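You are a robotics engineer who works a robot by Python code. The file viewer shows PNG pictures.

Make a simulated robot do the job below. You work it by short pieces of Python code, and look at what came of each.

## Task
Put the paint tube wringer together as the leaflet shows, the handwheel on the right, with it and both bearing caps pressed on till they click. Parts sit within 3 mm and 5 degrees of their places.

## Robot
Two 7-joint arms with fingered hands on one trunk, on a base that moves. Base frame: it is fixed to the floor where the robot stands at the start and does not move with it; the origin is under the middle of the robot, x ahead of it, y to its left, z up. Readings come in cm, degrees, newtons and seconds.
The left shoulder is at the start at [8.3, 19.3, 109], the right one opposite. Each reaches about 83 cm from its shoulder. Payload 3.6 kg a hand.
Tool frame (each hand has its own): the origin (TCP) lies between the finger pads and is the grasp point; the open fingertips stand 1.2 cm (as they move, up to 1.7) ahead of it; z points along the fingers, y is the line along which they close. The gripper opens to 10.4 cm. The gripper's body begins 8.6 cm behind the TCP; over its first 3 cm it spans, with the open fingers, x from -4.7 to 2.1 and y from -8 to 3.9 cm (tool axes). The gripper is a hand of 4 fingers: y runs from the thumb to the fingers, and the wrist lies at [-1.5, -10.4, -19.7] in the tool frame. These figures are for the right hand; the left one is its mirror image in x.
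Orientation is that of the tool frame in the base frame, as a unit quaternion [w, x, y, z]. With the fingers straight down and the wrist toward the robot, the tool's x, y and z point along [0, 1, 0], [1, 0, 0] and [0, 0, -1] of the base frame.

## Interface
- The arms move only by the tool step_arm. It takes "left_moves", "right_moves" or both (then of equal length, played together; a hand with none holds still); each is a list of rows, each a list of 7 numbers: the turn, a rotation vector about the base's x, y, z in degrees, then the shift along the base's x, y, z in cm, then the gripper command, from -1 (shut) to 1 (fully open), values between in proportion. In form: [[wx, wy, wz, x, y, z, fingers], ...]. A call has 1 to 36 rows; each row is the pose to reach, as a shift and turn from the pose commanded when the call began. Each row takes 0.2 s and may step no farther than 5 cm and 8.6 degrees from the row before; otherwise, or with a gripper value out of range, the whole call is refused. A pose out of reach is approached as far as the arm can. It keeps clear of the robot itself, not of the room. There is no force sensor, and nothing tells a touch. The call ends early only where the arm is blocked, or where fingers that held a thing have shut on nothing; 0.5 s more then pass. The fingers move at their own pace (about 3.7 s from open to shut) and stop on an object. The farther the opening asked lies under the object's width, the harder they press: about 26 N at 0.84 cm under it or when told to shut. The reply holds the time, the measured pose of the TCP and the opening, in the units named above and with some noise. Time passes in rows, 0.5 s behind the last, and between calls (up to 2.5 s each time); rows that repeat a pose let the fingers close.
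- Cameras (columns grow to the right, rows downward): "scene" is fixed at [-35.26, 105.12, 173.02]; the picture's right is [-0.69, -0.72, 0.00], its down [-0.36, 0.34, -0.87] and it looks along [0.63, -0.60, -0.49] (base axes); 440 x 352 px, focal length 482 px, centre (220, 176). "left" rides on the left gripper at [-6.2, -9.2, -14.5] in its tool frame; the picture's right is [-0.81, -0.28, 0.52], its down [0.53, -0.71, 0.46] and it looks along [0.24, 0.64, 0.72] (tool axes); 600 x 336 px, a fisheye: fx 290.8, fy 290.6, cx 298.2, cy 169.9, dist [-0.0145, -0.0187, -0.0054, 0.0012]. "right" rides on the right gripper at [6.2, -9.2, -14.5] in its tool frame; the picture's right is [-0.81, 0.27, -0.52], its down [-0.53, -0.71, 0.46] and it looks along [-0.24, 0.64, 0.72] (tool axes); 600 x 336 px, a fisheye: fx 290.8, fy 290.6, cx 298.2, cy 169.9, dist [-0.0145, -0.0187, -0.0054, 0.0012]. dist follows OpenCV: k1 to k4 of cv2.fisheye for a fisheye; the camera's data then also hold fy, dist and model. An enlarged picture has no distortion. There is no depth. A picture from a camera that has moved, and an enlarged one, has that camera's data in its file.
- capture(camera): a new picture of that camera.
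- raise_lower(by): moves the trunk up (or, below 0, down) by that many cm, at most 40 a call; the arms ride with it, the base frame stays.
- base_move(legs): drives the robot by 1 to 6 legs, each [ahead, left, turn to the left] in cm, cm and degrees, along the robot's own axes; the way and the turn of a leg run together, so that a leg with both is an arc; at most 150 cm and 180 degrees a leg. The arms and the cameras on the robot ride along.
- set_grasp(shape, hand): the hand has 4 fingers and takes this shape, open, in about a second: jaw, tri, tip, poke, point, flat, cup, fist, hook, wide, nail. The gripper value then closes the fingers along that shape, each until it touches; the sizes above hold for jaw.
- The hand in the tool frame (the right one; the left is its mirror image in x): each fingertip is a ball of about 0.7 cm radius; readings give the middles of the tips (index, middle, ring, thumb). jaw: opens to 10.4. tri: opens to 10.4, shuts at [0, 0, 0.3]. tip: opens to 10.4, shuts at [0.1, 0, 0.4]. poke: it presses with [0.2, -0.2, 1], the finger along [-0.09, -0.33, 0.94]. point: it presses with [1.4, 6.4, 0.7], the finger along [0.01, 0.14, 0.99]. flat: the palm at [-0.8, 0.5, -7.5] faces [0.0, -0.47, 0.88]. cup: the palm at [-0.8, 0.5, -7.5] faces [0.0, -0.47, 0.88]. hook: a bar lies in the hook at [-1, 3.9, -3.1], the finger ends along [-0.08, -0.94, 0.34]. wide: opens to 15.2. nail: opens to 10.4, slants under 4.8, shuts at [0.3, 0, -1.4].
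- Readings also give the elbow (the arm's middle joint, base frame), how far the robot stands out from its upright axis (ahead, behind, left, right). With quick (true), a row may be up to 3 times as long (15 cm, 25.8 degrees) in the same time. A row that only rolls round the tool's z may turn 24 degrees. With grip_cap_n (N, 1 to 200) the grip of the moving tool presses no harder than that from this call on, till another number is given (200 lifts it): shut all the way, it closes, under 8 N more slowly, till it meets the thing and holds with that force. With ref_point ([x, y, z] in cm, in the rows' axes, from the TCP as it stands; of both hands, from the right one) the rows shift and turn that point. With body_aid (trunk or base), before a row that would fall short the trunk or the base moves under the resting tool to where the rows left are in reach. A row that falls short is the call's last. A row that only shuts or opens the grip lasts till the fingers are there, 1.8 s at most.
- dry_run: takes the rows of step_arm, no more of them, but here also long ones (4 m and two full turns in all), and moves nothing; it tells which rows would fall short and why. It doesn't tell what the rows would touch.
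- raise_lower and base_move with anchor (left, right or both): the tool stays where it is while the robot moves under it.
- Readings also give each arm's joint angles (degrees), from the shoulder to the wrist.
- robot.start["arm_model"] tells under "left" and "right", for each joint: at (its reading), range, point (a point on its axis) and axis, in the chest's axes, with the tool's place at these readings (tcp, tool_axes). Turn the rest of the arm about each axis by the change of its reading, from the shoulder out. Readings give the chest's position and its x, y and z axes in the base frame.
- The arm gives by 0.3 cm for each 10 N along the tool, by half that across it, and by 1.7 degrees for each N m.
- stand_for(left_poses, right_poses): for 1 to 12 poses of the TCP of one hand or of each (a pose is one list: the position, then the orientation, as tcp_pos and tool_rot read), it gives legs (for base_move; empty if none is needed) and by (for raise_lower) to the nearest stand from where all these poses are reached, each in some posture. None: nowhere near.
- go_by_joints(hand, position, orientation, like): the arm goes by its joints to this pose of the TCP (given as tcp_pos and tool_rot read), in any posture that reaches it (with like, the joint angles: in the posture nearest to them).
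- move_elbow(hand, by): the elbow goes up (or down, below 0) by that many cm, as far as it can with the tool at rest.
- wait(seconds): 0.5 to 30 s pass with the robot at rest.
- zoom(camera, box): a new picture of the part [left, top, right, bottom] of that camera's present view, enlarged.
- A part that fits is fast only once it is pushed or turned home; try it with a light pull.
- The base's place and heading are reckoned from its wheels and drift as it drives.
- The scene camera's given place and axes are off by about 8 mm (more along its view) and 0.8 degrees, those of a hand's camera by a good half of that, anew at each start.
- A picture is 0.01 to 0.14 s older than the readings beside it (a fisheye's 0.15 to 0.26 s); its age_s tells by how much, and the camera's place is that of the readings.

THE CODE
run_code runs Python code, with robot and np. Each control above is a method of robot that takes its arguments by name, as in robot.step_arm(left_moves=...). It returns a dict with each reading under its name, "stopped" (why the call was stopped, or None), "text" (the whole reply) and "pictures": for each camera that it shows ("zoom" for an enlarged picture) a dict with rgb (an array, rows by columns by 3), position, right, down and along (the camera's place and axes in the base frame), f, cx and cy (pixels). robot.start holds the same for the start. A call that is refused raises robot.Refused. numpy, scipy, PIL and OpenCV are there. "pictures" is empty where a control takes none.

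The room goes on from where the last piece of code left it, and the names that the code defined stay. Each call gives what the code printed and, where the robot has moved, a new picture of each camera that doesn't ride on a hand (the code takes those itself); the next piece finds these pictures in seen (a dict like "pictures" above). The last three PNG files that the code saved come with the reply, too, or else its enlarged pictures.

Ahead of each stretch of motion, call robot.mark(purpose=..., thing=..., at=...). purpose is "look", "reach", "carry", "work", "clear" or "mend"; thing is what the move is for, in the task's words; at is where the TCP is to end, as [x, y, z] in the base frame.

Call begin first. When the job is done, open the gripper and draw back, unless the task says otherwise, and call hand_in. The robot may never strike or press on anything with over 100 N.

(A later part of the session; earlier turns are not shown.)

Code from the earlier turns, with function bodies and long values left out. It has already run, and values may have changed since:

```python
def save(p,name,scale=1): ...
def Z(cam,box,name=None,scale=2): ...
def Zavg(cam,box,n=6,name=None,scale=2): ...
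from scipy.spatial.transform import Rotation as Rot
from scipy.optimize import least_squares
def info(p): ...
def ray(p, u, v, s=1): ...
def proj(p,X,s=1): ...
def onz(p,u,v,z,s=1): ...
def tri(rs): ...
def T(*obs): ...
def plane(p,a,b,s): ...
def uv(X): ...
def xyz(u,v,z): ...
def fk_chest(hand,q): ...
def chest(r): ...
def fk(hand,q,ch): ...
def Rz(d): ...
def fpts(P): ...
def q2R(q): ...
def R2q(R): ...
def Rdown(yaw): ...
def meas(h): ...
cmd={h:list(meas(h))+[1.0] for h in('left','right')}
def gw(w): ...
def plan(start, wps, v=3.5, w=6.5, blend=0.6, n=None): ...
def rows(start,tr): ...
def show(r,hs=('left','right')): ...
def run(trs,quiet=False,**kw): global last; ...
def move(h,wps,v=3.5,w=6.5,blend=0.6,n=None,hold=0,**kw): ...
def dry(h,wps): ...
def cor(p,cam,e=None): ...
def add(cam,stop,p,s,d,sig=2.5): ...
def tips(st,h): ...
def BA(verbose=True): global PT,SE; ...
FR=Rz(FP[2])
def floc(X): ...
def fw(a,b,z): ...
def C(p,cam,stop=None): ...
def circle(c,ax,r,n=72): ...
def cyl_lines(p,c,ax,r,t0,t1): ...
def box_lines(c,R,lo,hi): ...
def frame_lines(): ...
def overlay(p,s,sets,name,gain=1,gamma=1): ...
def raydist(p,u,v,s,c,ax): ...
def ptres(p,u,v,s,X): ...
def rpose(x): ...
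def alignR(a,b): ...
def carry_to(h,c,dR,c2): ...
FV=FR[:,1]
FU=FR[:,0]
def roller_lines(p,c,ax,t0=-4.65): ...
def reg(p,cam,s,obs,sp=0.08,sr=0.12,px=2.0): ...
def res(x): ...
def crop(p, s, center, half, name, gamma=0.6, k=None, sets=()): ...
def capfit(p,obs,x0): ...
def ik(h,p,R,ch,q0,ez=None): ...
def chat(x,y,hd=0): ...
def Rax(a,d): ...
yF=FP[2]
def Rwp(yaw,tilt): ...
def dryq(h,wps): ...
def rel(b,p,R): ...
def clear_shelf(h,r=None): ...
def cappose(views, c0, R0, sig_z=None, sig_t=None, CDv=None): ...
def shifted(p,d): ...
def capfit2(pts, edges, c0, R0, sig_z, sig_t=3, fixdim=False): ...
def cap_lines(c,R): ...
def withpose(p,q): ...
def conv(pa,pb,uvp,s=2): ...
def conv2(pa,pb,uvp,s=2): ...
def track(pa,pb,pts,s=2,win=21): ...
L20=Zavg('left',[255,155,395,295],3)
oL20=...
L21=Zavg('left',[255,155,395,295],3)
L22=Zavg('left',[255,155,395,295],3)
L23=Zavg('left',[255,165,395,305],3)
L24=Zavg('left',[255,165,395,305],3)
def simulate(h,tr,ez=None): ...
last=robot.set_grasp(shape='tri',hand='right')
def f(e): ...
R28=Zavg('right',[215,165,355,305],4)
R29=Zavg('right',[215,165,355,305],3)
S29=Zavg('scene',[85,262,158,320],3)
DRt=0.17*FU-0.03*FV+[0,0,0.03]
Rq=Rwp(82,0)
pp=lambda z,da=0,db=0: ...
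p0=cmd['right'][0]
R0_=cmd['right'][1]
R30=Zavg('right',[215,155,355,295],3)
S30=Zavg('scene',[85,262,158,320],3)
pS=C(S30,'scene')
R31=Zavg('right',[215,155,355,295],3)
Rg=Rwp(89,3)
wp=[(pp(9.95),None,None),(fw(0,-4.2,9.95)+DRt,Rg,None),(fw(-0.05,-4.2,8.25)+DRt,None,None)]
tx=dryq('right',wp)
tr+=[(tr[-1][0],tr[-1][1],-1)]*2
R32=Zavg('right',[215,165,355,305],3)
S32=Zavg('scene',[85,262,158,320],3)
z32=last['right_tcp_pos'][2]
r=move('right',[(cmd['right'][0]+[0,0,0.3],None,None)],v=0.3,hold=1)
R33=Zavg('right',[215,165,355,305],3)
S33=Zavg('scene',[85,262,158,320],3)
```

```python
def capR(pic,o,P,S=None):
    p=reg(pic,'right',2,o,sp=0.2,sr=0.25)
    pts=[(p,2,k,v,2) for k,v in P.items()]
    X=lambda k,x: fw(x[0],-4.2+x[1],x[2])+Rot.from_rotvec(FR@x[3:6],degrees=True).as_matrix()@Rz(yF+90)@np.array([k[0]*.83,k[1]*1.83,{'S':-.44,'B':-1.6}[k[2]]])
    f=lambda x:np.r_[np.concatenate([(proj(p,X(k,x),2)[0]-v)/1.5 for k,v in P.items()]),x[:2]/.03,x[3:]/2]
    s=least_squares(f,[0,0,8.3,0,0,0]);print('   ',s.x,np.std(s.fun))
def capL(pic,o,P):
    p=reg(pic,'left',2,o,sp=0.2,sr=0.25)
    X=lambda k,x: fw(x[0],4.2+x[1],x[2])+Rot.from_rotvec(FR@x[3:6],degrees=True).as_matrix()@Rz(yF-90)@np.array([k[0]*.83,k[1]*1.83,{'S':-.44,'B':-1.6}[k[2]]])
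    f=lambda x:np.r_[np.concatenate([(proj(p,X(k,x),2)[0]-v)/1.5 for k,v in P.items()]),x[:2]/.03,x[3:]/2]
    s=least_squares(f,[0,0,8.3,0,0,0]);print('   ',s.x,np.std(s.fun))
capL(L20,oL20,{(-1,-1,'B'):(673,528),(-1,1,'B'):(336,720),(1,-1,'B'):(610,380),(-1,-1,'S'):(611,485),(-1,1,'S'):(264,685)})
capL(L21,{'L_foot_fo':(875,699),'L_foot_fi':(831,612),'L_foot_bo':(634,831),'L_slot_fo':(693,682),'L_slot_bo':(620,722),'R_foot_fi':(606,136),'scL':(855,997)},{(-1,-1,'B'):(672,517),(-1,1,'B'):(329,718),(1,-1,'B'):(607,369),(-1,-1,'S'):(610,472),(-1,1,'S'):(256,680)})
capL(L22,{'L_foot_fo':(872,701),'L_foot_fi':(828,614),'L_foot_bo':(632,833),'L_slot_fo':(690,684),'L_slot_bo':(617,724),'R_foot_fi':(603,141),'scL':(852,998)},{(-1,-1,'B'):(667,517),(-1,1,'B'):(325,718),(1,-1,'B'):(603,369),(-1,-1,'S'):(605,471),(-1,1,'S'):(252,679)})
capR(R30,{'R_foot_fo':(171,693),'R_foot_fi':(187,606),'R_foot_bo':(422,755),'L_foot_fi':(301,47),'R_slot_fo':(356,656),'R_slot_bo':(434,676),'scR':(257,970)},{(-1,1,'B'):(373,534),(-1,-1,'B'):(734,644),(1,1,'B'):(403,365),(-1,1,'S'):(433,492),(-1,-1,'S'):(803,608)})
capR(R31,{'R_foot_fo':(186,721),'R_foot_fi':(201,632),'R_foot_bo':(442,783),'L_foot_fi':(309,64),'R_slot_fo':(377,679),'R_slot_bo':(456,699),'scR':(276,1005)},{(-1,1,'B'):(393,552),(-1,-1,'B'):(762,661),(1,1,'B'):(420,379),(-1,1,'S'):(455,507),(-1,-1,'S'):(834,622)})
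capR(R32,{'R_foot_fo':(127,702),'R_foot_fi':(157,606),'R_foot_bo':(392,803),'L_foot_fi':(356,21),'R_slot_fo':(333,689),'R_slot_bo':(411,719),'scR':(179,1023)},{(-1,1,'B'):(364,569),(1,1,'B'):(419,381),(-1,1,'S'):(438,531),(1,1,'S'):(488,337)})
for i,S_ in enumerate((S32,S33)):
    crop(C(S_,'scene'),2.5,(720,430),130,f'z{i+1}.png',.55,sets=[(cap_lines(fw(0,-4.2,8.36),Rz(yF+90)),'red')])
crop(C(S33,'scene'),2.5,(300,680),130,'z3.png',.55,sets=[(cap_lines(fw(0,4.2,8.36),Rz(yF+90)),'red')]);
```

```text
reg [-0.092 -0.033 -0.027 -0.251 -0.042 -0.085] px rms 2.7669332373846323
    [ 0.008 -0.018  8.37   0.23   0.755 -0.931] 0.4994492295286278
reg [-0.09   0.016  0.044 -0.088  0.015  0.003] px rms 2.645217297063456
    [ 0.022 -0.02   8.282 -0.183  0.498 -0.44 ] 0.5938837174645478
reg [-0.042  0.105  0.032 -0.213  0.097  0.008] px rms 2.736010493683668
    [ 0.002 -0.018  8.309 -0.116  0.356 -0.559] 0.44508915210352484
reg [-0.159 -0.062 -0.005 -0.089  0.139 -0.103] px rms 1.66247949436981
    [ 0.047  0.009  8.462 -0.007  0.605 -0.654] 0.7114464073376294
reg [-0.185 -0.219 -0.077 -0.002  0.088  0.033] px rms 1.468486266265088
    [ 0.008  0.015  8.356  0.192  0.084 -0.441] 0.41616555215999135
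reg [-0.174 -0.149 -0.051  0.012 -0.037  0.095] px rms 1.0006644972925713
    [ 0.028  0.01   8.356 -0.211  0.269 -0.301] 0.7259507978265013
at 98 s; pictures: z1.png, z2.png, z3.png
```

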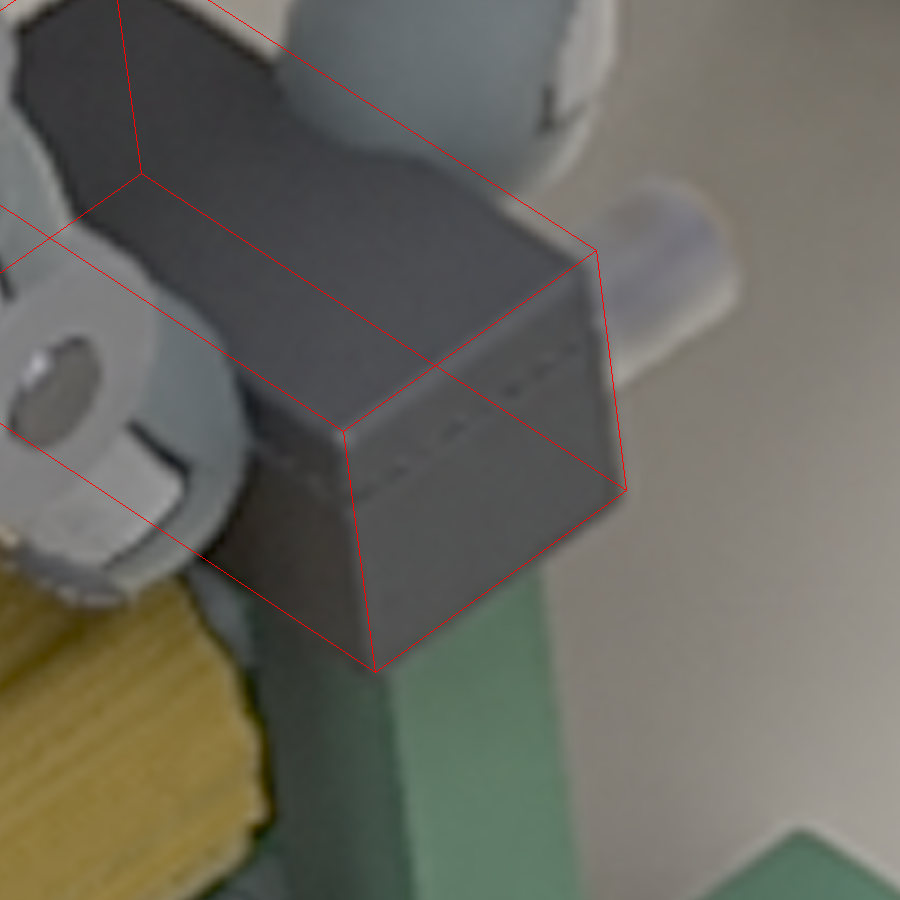

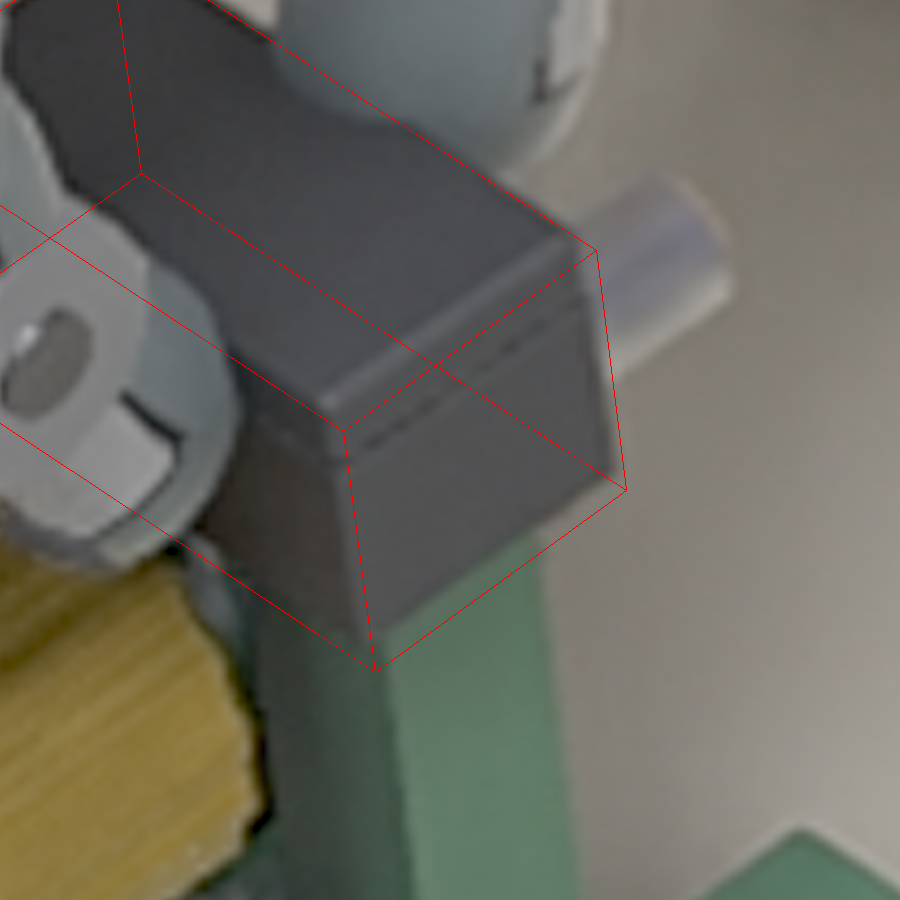

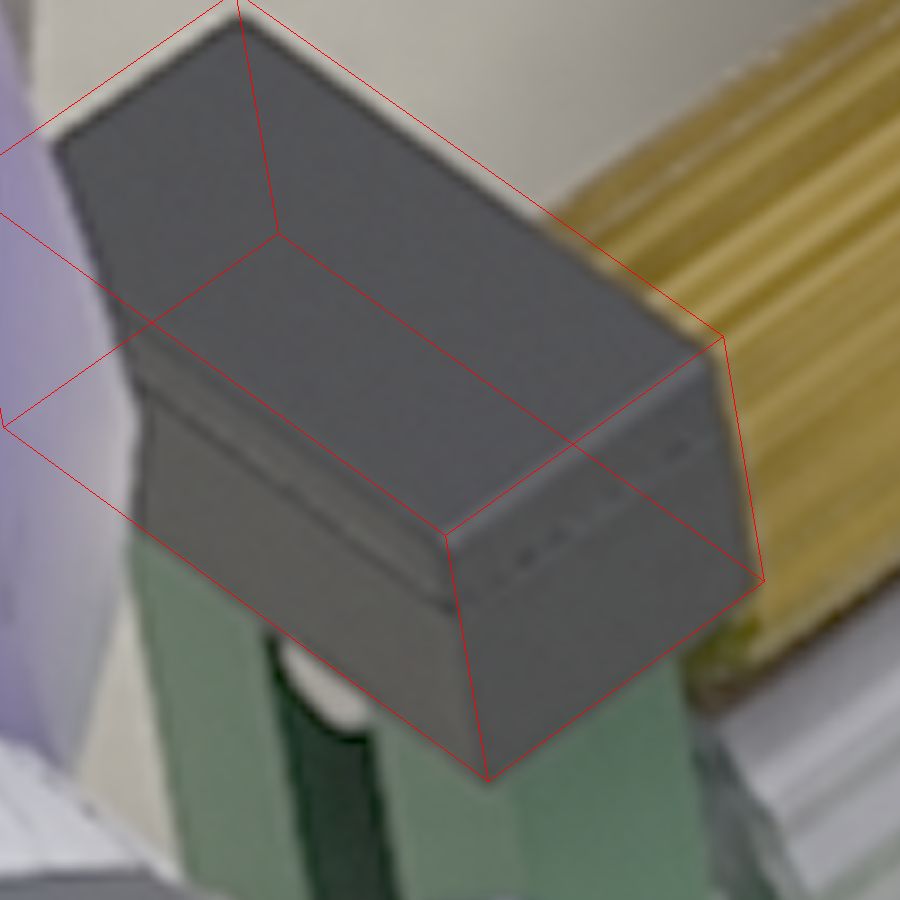

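```python
robot.mark(purpose='mend',thing='bearing cap',at=[float(a) for a in cmd['right'][0]+[0,0,-0.25]])
r=move('right',[(cmd['right'][0]+[0,0,1.15]+0.08*FV-0.03*FU,None,None)],v=0.45,hold=1)
R34=Zavg('right',[215,165,355,305],3);S34=Zavg('scene',[85,262,158,320],3)
overlay(R34,2,[],'z1.png',gamma=.6)
crop(C(S34,'scene'),2.5,(700,370),180,'z2.png',.55,sets=[(cap_lines(fw(0,-4.2,9.7),Rz(yF+90)),'red')]);
```

```text
t 99.5 stopped: None chest [20.07, 27.21, 109.92] base [13.82, 27.08, -0.2]
right tcp [50.07 57.89 87.85] uv [56.482 51.653 87.85 ] err [-0.072  0.118  0.05 ] rerr [ 0.024 -0.322 -0.031] w 1.11
  q [121.9, -14.3, -91.2, 83.4, -101.1, 53.1, -169.0] elbow uv [ 53.197  12.207 108.06 ] tips [[0.85, 1.05, 0.46], [-0.88, 1.37, 0.37], [-2.54, -0.43, -6.47], [-0.03, -1.35, 0.34]]
at 100 s; pictures: scene, z1.png, z2.png
```

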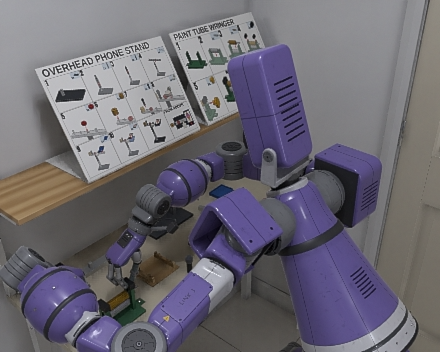

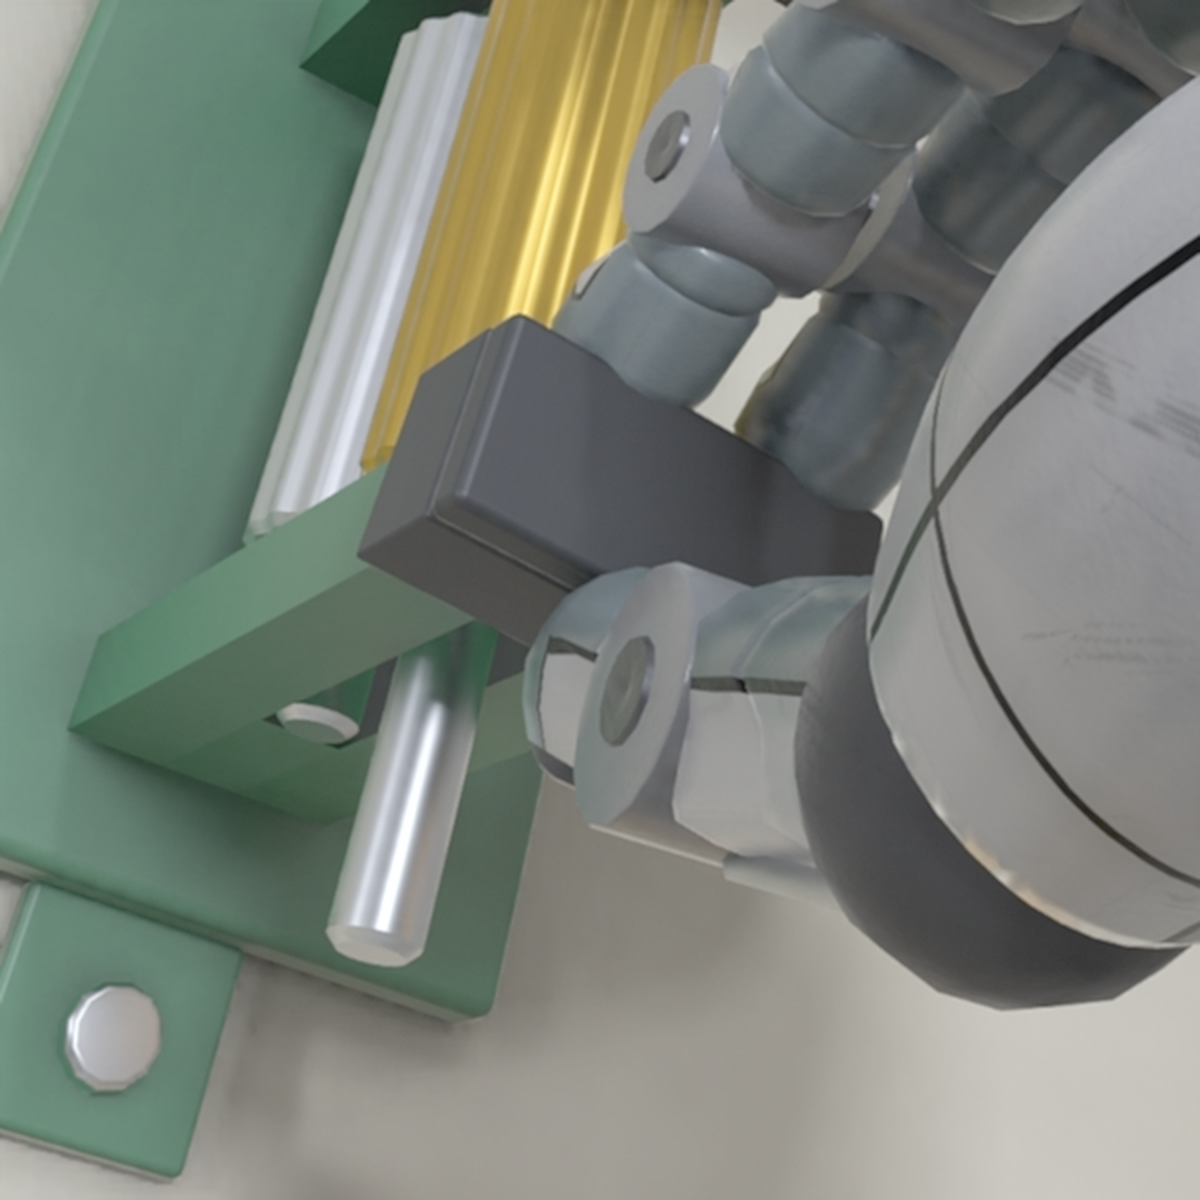

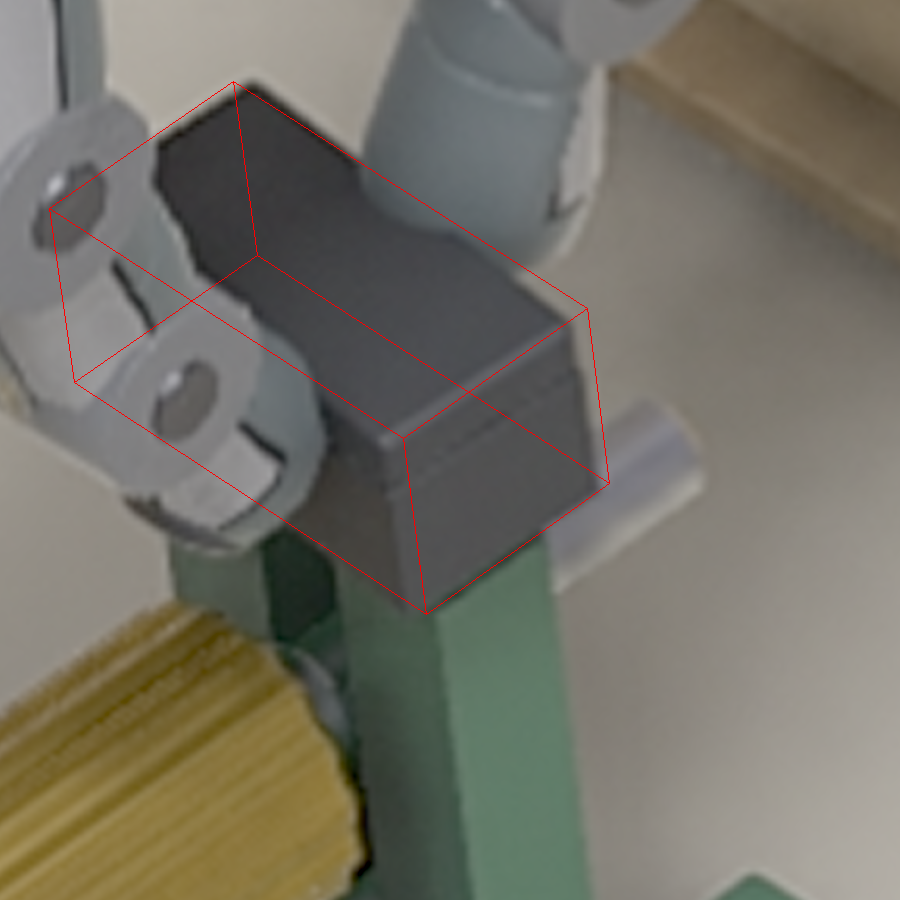

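```python
p=reg(R34,'right',2,{'R_foot_fo':(67,729),'R_foot_fi':(99,637),'R_foot_bo':(321,825),'L_foot_fi':(300,67),'R_slot_fo':(262,719),'R_slot_bo':(336,748),'scR':(117,1036)},sp=0.2,sr=0.25);pS=C(S34,'scene')
pc=crop(pS,2.5,(700,370),180,None)
pts=[(p,2,(1,1,'S'),(491,328),2),(p,2,(-1,1,'S'),(430,515),2),(p,2,(1,1,'B'),(420,374),2),(p,2,(-1,1,'B'),(356,554),2),(p,2,(1,1,'T'),(520,311),3),(p,2,(1,-1,'T'),(883,515),4),
(pc,1,(1,1,'B'),(412,615),4),(pc,1,(-1,1,'B'),(597,490),4),(pc,1,(-1,1,'T'),(570,316),4),(pc,1,(1,1,'T'),(385,438),5),(pc,1,(-1,-1,'T'),(253,80),4)]
edges=[(p,2,(-1,1,'B'),(-1,-1,'B'),(525,642),2)]
cc,Rc,dm=capfit2(pts,edges,fw(0,-4.2,9.7),Rz(yF+90),0.3,5,True)
print(floc(cc),Rot.from_matrix(Rc@Rz(yF+90).T).as_rotvec(degrees=True)@FR,'bottom',floc(cc+Rc@[0,0,-dm[2]]))
cb=cc+Rc@[0,0,-dm[2]];dR=Rz(yF+90)@Rc.T
wp=[carry_to('right',cb,dR,fw(0,-4.2,8.0)),carry_to('right',cb,dR,fw(0,-4.2,7.1)),carry_to('right',cb,dR,fw(0,-4.2,5.5))]
print(dryq('right',wp))
q,e,pts_=ik('right',wp[1][0],wp[1][1],chest(last),np.array(last['right_joint angles']));print(q,e)
```

```text
reg [-0.132 -0.116 -0.036 -0.088  0.084 -0.006] px rms 1.8118953176268378
cap [ 0.029  0.026  0.064 -0.869  0.397 -3.829  0.831  1.831  1.596  0.456] 
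sd  [0.011 0.012 0.017 0.524 0.433 0.296 0.003 0.004 0.008 0.016] 
res [-0.6 -0.8 -1.8  0.1 -0.3 -0.7 -0.6  0.7  0.   0.7 -0.6  1.  -1.8 -0.8  0.1 -1.1 -1.  -0.4 -1.3 -0.5 -1.8 -0.8 -0.1  0.2 -0.2  0.1 -0.4 -0.4  0.2
 -1.2]
[ 0.032 -4.177  9.764] [-0.818  0.495 -3.829] bottom [ 0.017 -4.2    8.168]
right hand would fall short: row 2, 3 (row 2: joint 7 at its end (1 is at the shoulder); short by 0.7 cm and 1.0 degrees; another posture of the arm reaches the last pose; with body_aid the robot looks for a place from which the rows are in reach)
[ 130.744  -14.618 -101.547   83.899  -90.013   40.052 -172.   ] 0.37370275523956736
at 100 s; pictures: scene
```

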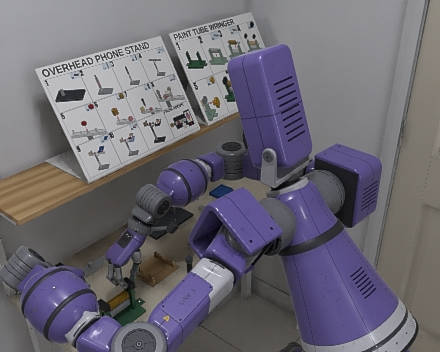

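```python
for dy in(2.6,2.2,1.8,1.4,1.0,0.5):
    dR=Rz(dy)@Rax(FU,0.5)
    wp=[carry_to('right',cb,dR,fw(0,-4.2,7.95)),carry_to('right',cb,dR,fw(0,-4.2,7.0))]
    tx=dryq('right',wp+[carry_to('right',cb,Rz(.4)@dR,fw(0,-4.2,5.4))]);print(dy,tx[:60])
    if 'every' in tx:break
r=move('right',wp,v=0.35,w=2,blend=0.2,hold=1)
R35=Zavg('right',[215,165,355,305],3);tk=track(R34,R35,[(520,316),(433,512)]);print(tk)
ok=abs(r['right_tcp_pos'][2]-cmd['right'][0][2])<0.2 and np.abs(tk-[(520,316),(433,512)]).max()<12
if ok:
    zn=cmd['right'][0].copy()
    r=move('right',[(zn+[0,0,-1.35],None,None)],v=0.3,hold=1,grip_cap_n=26)
R36=Zavg('right',[215,165,355,305],3);S36=Zavg('scene',[85,262,158,320],3)
overlay(R36,2,[],'z1.png',gamma=.6);print(floc(tips(last,'right')))
crop(C(S36,'scene'),2.5,(720,430),130,'z2.png',.55,sets=[(cap_lines(fw(0,-4.2,8.36),Rz(yF+90)),'red')]);
```

```text
2.6 every row is in reach
t 101.2 stopped: None chest [20.2, 27.26, 109.95] base [13.82, 27.08, -0.2]
right tcp [50.08 57.76 86.68] uv [56.477 51.523 86.68 ] err [-0.044  0.001  0.048] rerr [-0.182 -0.168 -0.332] w 1.04
  q [125.7, -14.5, -96.6, 82.6, -94.6, 46.4, -172.2] elbow uv [ 53.019  12.228 109.69 ] tips [[0.85, 1.05, 0.46], [-0.83, 1.27, 0.39], [-2.54, -0.43, -6.47], [-0.03, -1.35, 0.34]]
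[[541.004 296.725]
 [430.837 519.85 ]]
[[-0.694 -3.029  8.11 ]
 [ 0.993 -2.968  8.272]
 [ 2.161 -4.823 15.205]
 [-0.051 -5.501  8.265]]
at 101 s; pictures: scene, z1.png, z2.png
```

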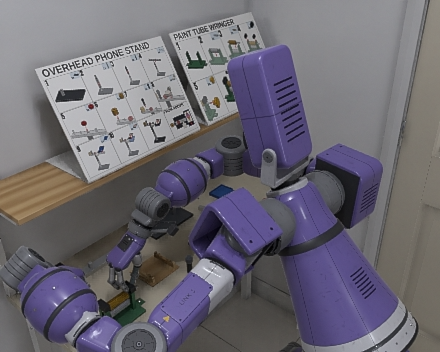

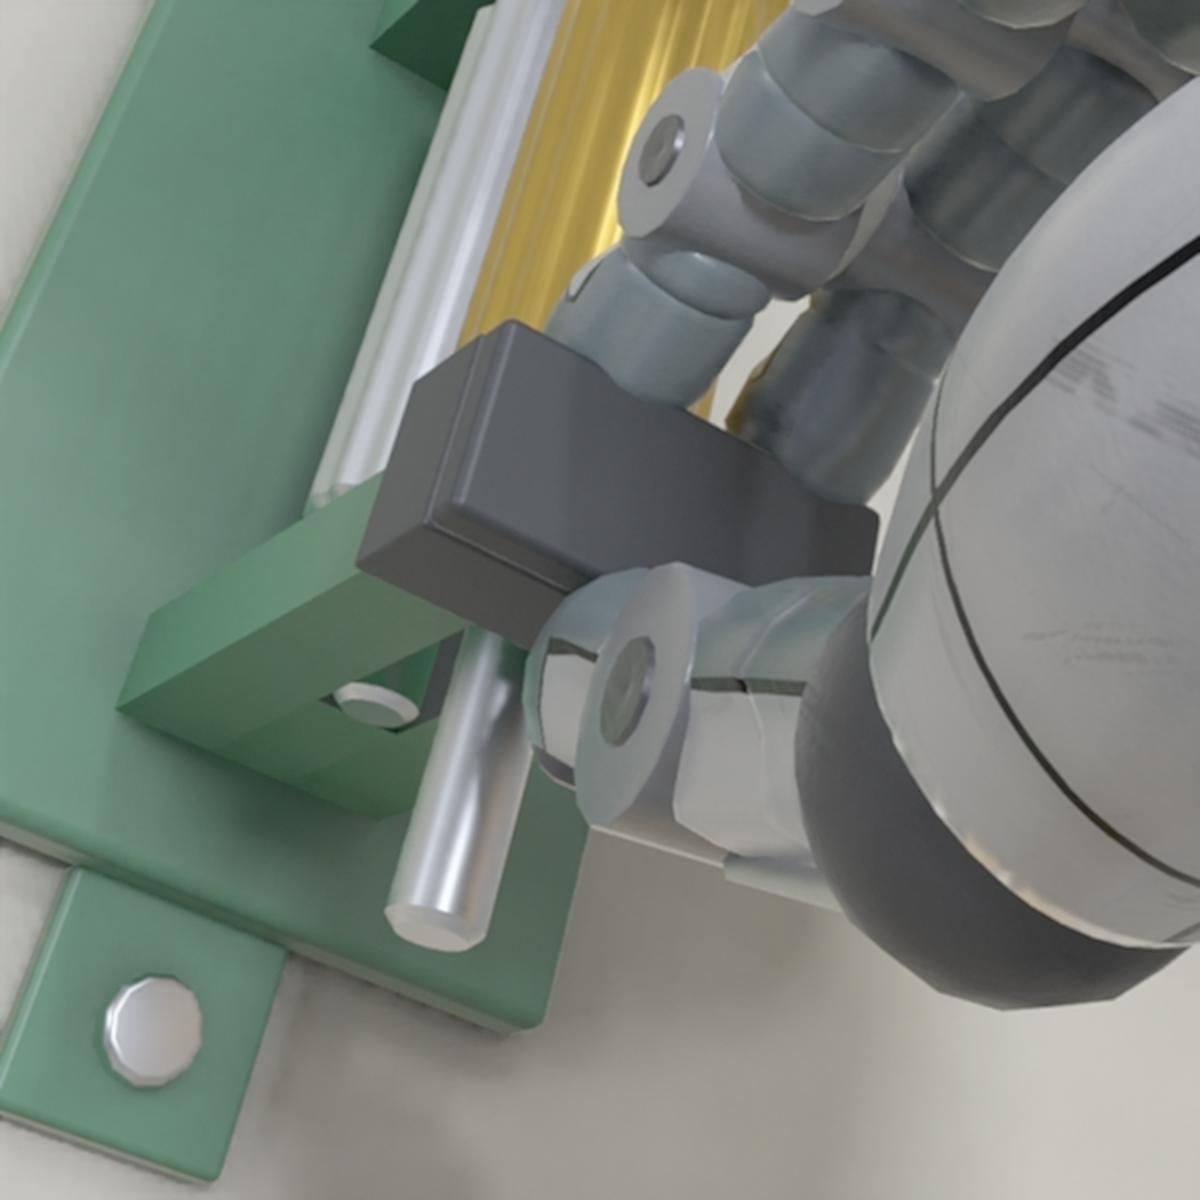

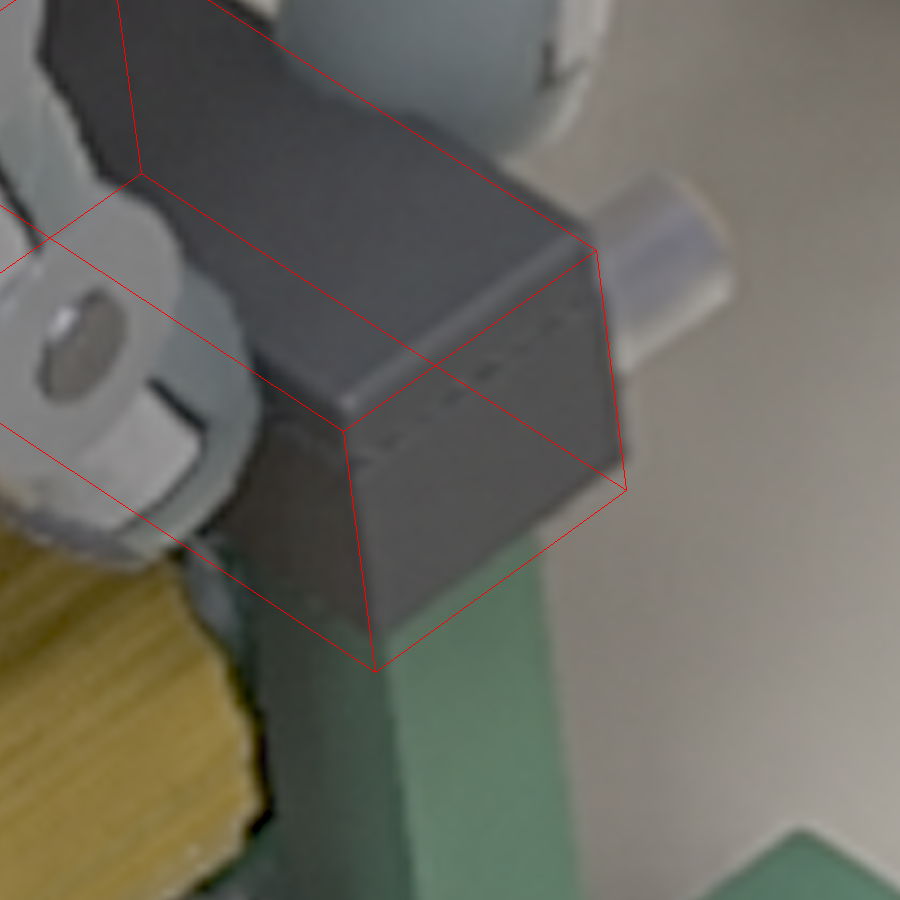

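```python
zn=cmd['right'][0].copy()
r=move('right',[(zn+[0,0,-1.35]+0.02*FV,Rz(-0.5)@cmd['right'][1],None)],v=0.3,hold=1,grip_cap_n=26)
R37=Zavg('right',[215,165,355,305],3);S37=Zavg('scene',[85,262,158,320],3)
overlay(R37,2,[],'z1.png',gamma=.6);print(floc(tips(last,'right')))
crop(C(S37,'scene'),2.5,(720,430),130,'z2.png',.55,sets=[(cap_lines(fw(0,-4.2,8.36),Rz(yF+90)),'red')]);
```

```text
t 103.1 stopped: None chest [19.93, 26.98, 110.02] base [13.82, 27.08, -0.2]
right tcp [49.94 57.96 86.32] uv [56.361 51.738 86.32 ] err [-0.182  0.181  1.038] rerr [ 0.508 -0.274  0.07 ] w 0.98
  q [119.8, -14.1, -92.7, 82.9, -100.9, 50.4, -172.3] elbow uv [ 52.979  12.232 107.12 ] tips [[0.4, 1.03, 0.25], [-0.89, 1.14, 0.4], [-2.54, -0.43, -6.47], [-0.2, -1.49, 0.32]]
[[-0.374 -2.873  7.996]
 [ 0.927 -2.886  7.921]
 [ 2.022 -4.689 14.844]
 [-0.013 -5.438  7.916]]
at 103 s; pictures: scene, z1.png, z2.png
```

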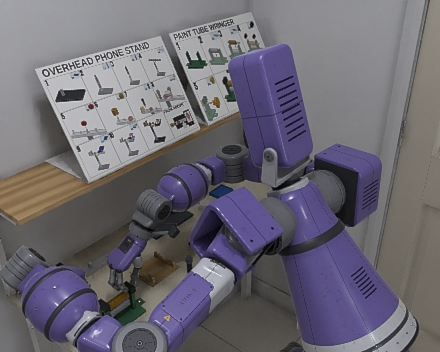

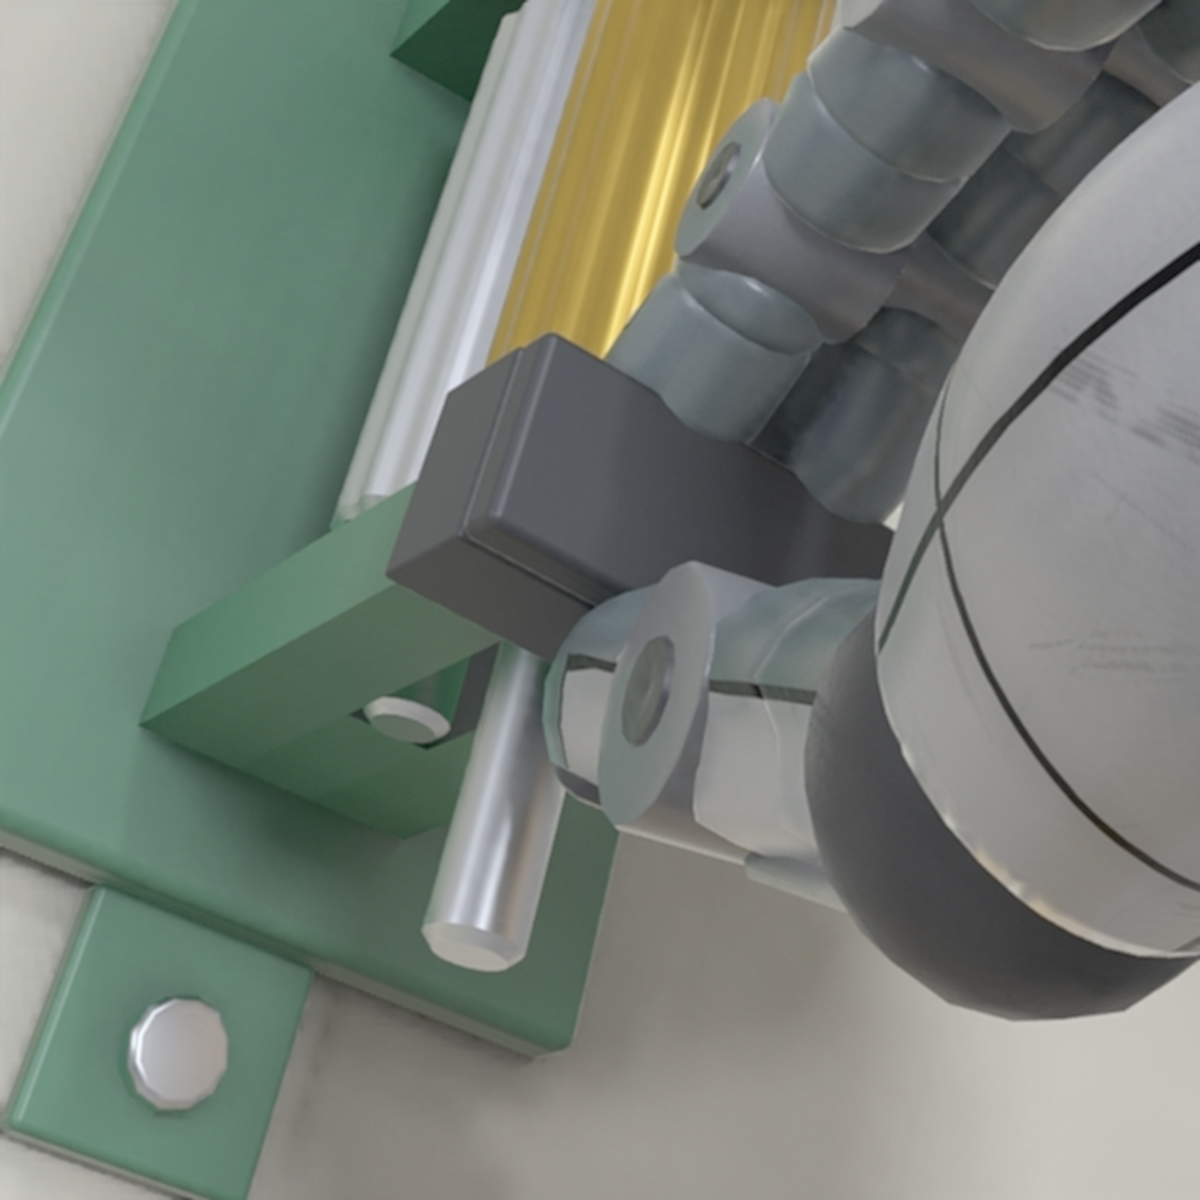

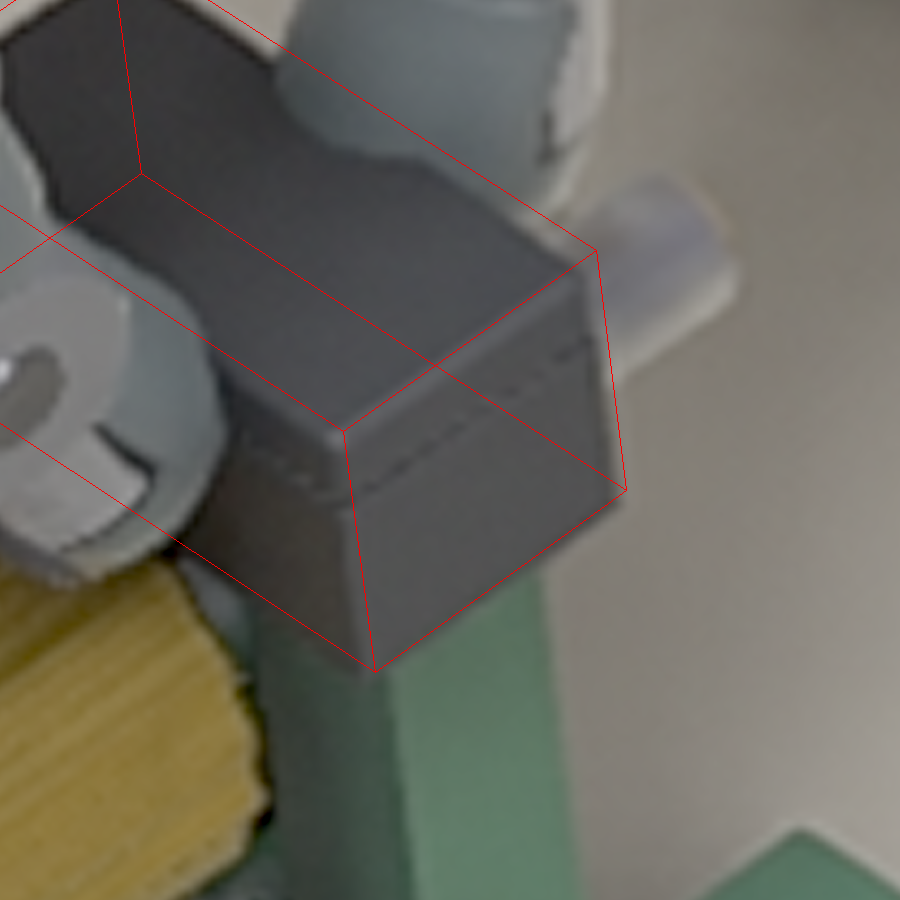

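```python
r=move('right',[(np.array([50.05,57.84,86.70]),None,None)],v=0.4,hold=1)
R38=Zavg('right',[215,165,355,305],3);S38=Zavg('scene',[85,262,158,320],3)
overlay(R38,2,[],'z1.png',gamma=.6);print(floc(tips(last,'right')))
print(track(S37,S38,[(699,490),(768,440)],2.5,11))
crop(C(S38,'scene'),2.5,(720,430),130,'z2.png',.55,sets=[(cap_lines(fw(0,-4.2,8.36),Rz(yF+90)),'red')]);
```

```text
t 104.8 stopped: None chest [20.07, 27.27, 109.99] base [13.82, 27.08, -0.2]
right tcp [49.92 57.73 86.59] uv [56.314 51.512 86.59 ] err [-0.13 -0.11 -0.11] rerr [-0.294 -0.167  0.051] w 0.93
  q [120.4, -14.2, -92.3, 82.8, -100.1, 51.4, -172.5] elbow uv [ 53.031  12.589 107.54 ] tips [[0.38, 1.11, 0.42], [-0.82, 1.19, 0.36], [-2.54, -0.43, -6.47], [-0.08, -1.53, 0.37]]
[[-0.384 -3.025  8.084]
 [ 0.813 -3.06   8.209]
 [ 1.999 -4.826 15.116]
 [-0.182 -5.697  8.15 ]]
[[696.723 479.063]
 [765.91  429.468]]
at 105 s; pictures: scene, z1.png, z2.png
```

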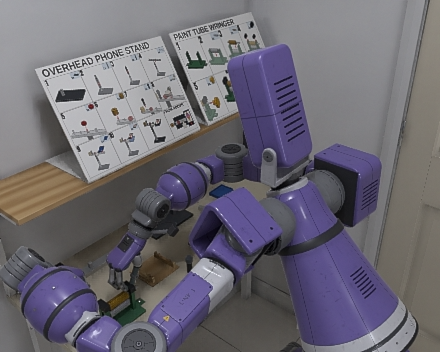

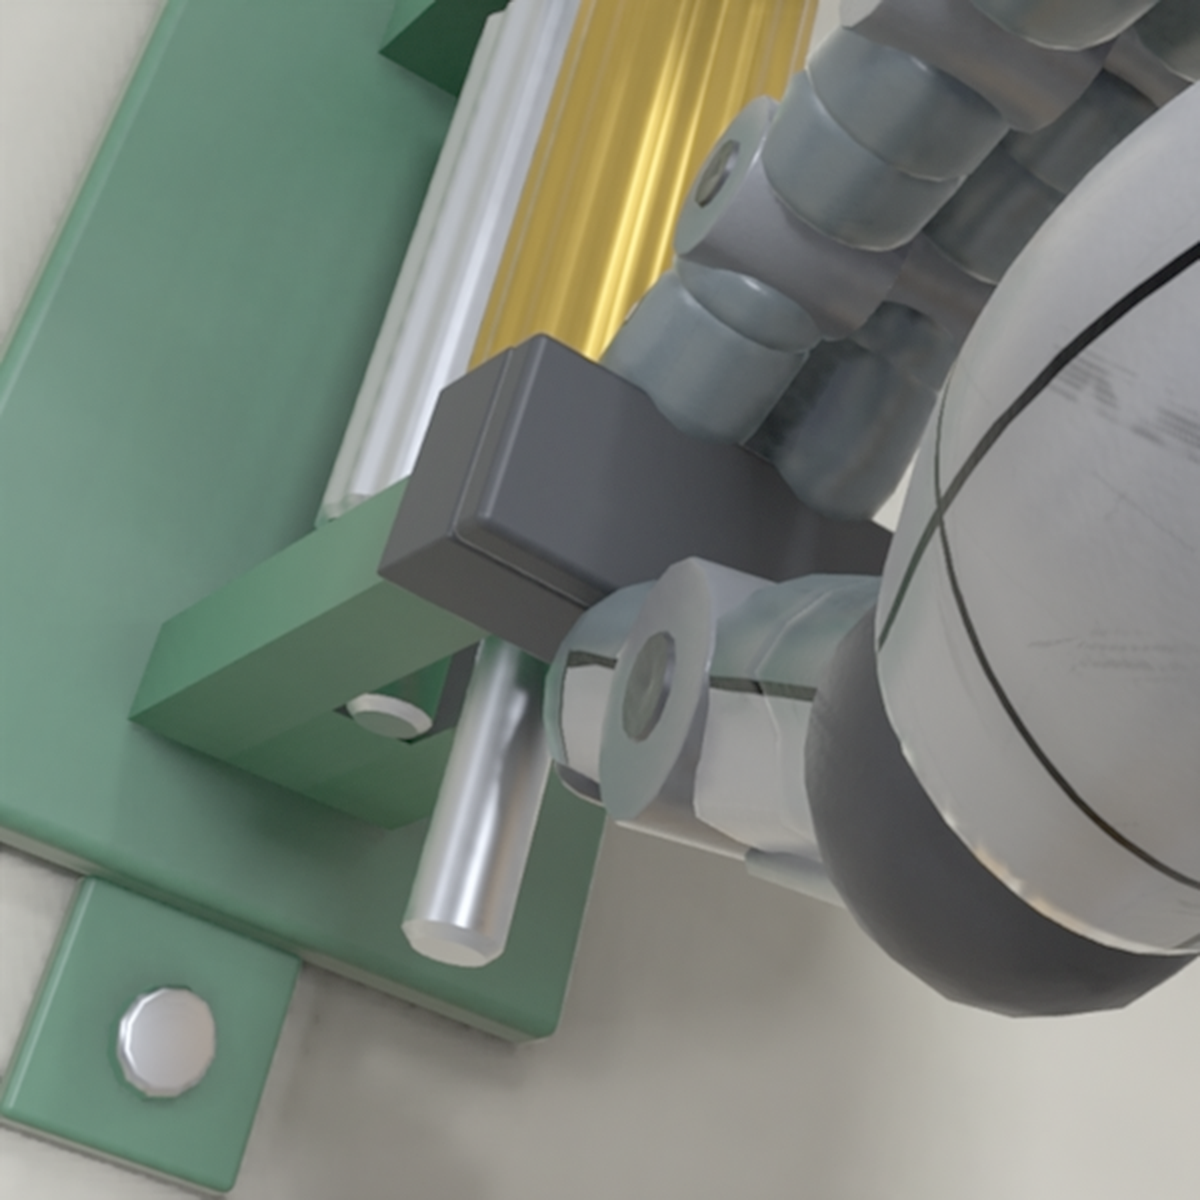

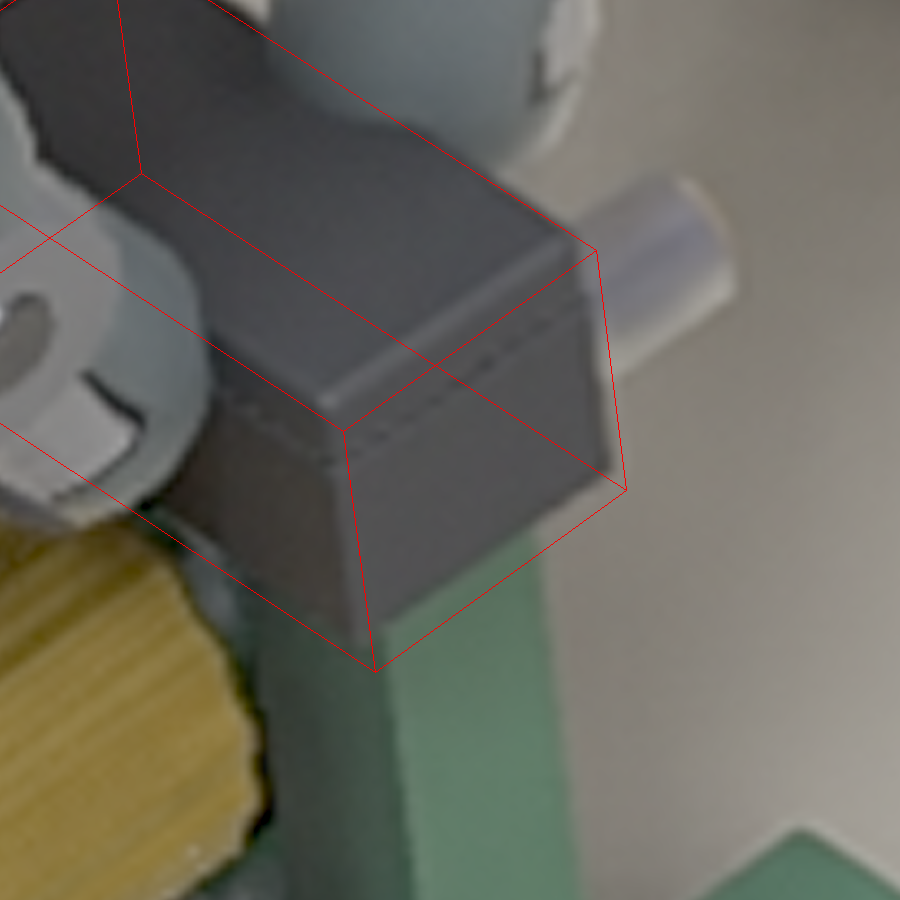

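```python
r=move('right',[(cmd['right'][0]+[0,0,0.3],None,None)],v=0.3,hold=1,grip_cap_n=18)
R39=Zavg('right',[215,165,355,305],3);S39=Zavg('scene',[85,262,158,320],3)
print(track(S38,S39,[(697,479),(766,429)],2.5,11))
crop(C(S39,'scene'),2.5,(720,430),130,'z2.png',.55,sets=[(cap_lines(fw(0,-4.2,8.36),Rz(yF+90)),'red')]);
print(track(L23,L24,[(670,590),(525,355),(688,728),(612,760),(885,740),(848,1062)])-np.array([(670,590),(525,355),(688,728),(612,760),(885,740),(848,1062)]))
```

```text
t 105.8 stopped: None chest [20.07, 27.24, 109.99] base [13.82, 27.08, -0.2]
right tcp [50.02 57.72 86.98] uv [56.413 51.49  86.98 ] err [-0.03 -0.12 -0.02] rerr [-0.18  -0.166  0.053] w 0.79
  q [120.9, -14.2, -91.8, 82.7, -99.7, 51.7, -172.5] elbow uv [ 53.038  12.306 107.69 ] tips [[0.88, 1.02, 0.38], [-0.84, 1.25, 0.39], [-2.54, -0.43, -6.47], [-0.01, -1.49, 0.26]]
[[695.943 460.91 ]
 [765.227 407.964]]
[[ 3.121  0.616]
 [ 2.989  1.103]
 [ 1.683 -0.145]
 [ 1.661 -0.251]
 [ 2.184 -0.246]
 [ 0.865 -0.747]]
at 106 s; pictures: scene, z2.png
```

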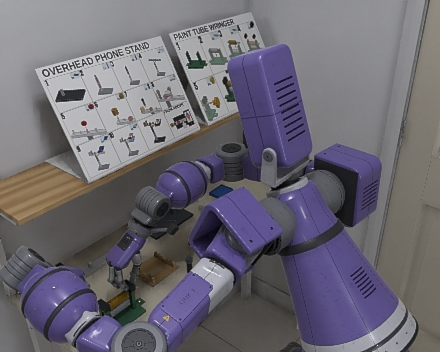

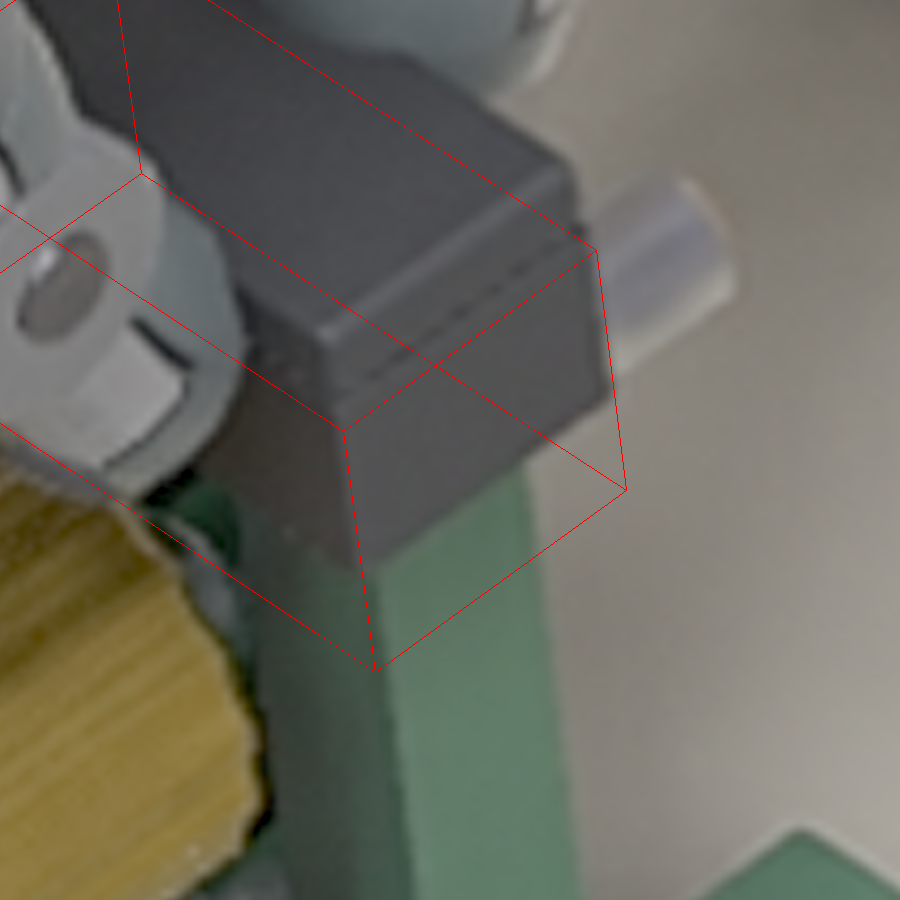

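```python
r=move('right',[(cmd['right'][0]+[0,0,1.7]-0.05*FV,None,None)],v=0.6,hold=1,grip_cap_n=15)
R40=Zavg('right',[215,165,355,305],3);S40=Zavg('scene',[85,262,158,320],3)
overlay(R40,2,[],'z1.png',gamma=.6)
pc=crop(C(S40,'scene'),2.5,(700,340),180,'z2.png',.55,sets=[(cap_lines(fw(0,-4.2,10.7),Rz(yF+90)),'red')]);
```

```text
t 107.4 stopped: None chest [20.07, 27.24, 109.99] base [13.82, 27.08, -0.2]
right tcp [50.11 57.79 88.7 ] uv [56.51  51.549 88.7  ] err [ 0.054 -0.     0.   ] rerr [-0.294 -0.167  0.051] w 0.9
  q [122.4, -14.1, -90.2, 82.9, -98.3, 53.2, -172.6] elbow uv [ 52.694  12.125 108.46 ] tips [[0.68, 1.05, 0.35], [-0.79, 1.05, 0.42], [-2.54, -0.43, -6.47], [0.08, -1.67, 0.23]]
at 107 s; pictures: scene, z1.png, z2.png
```

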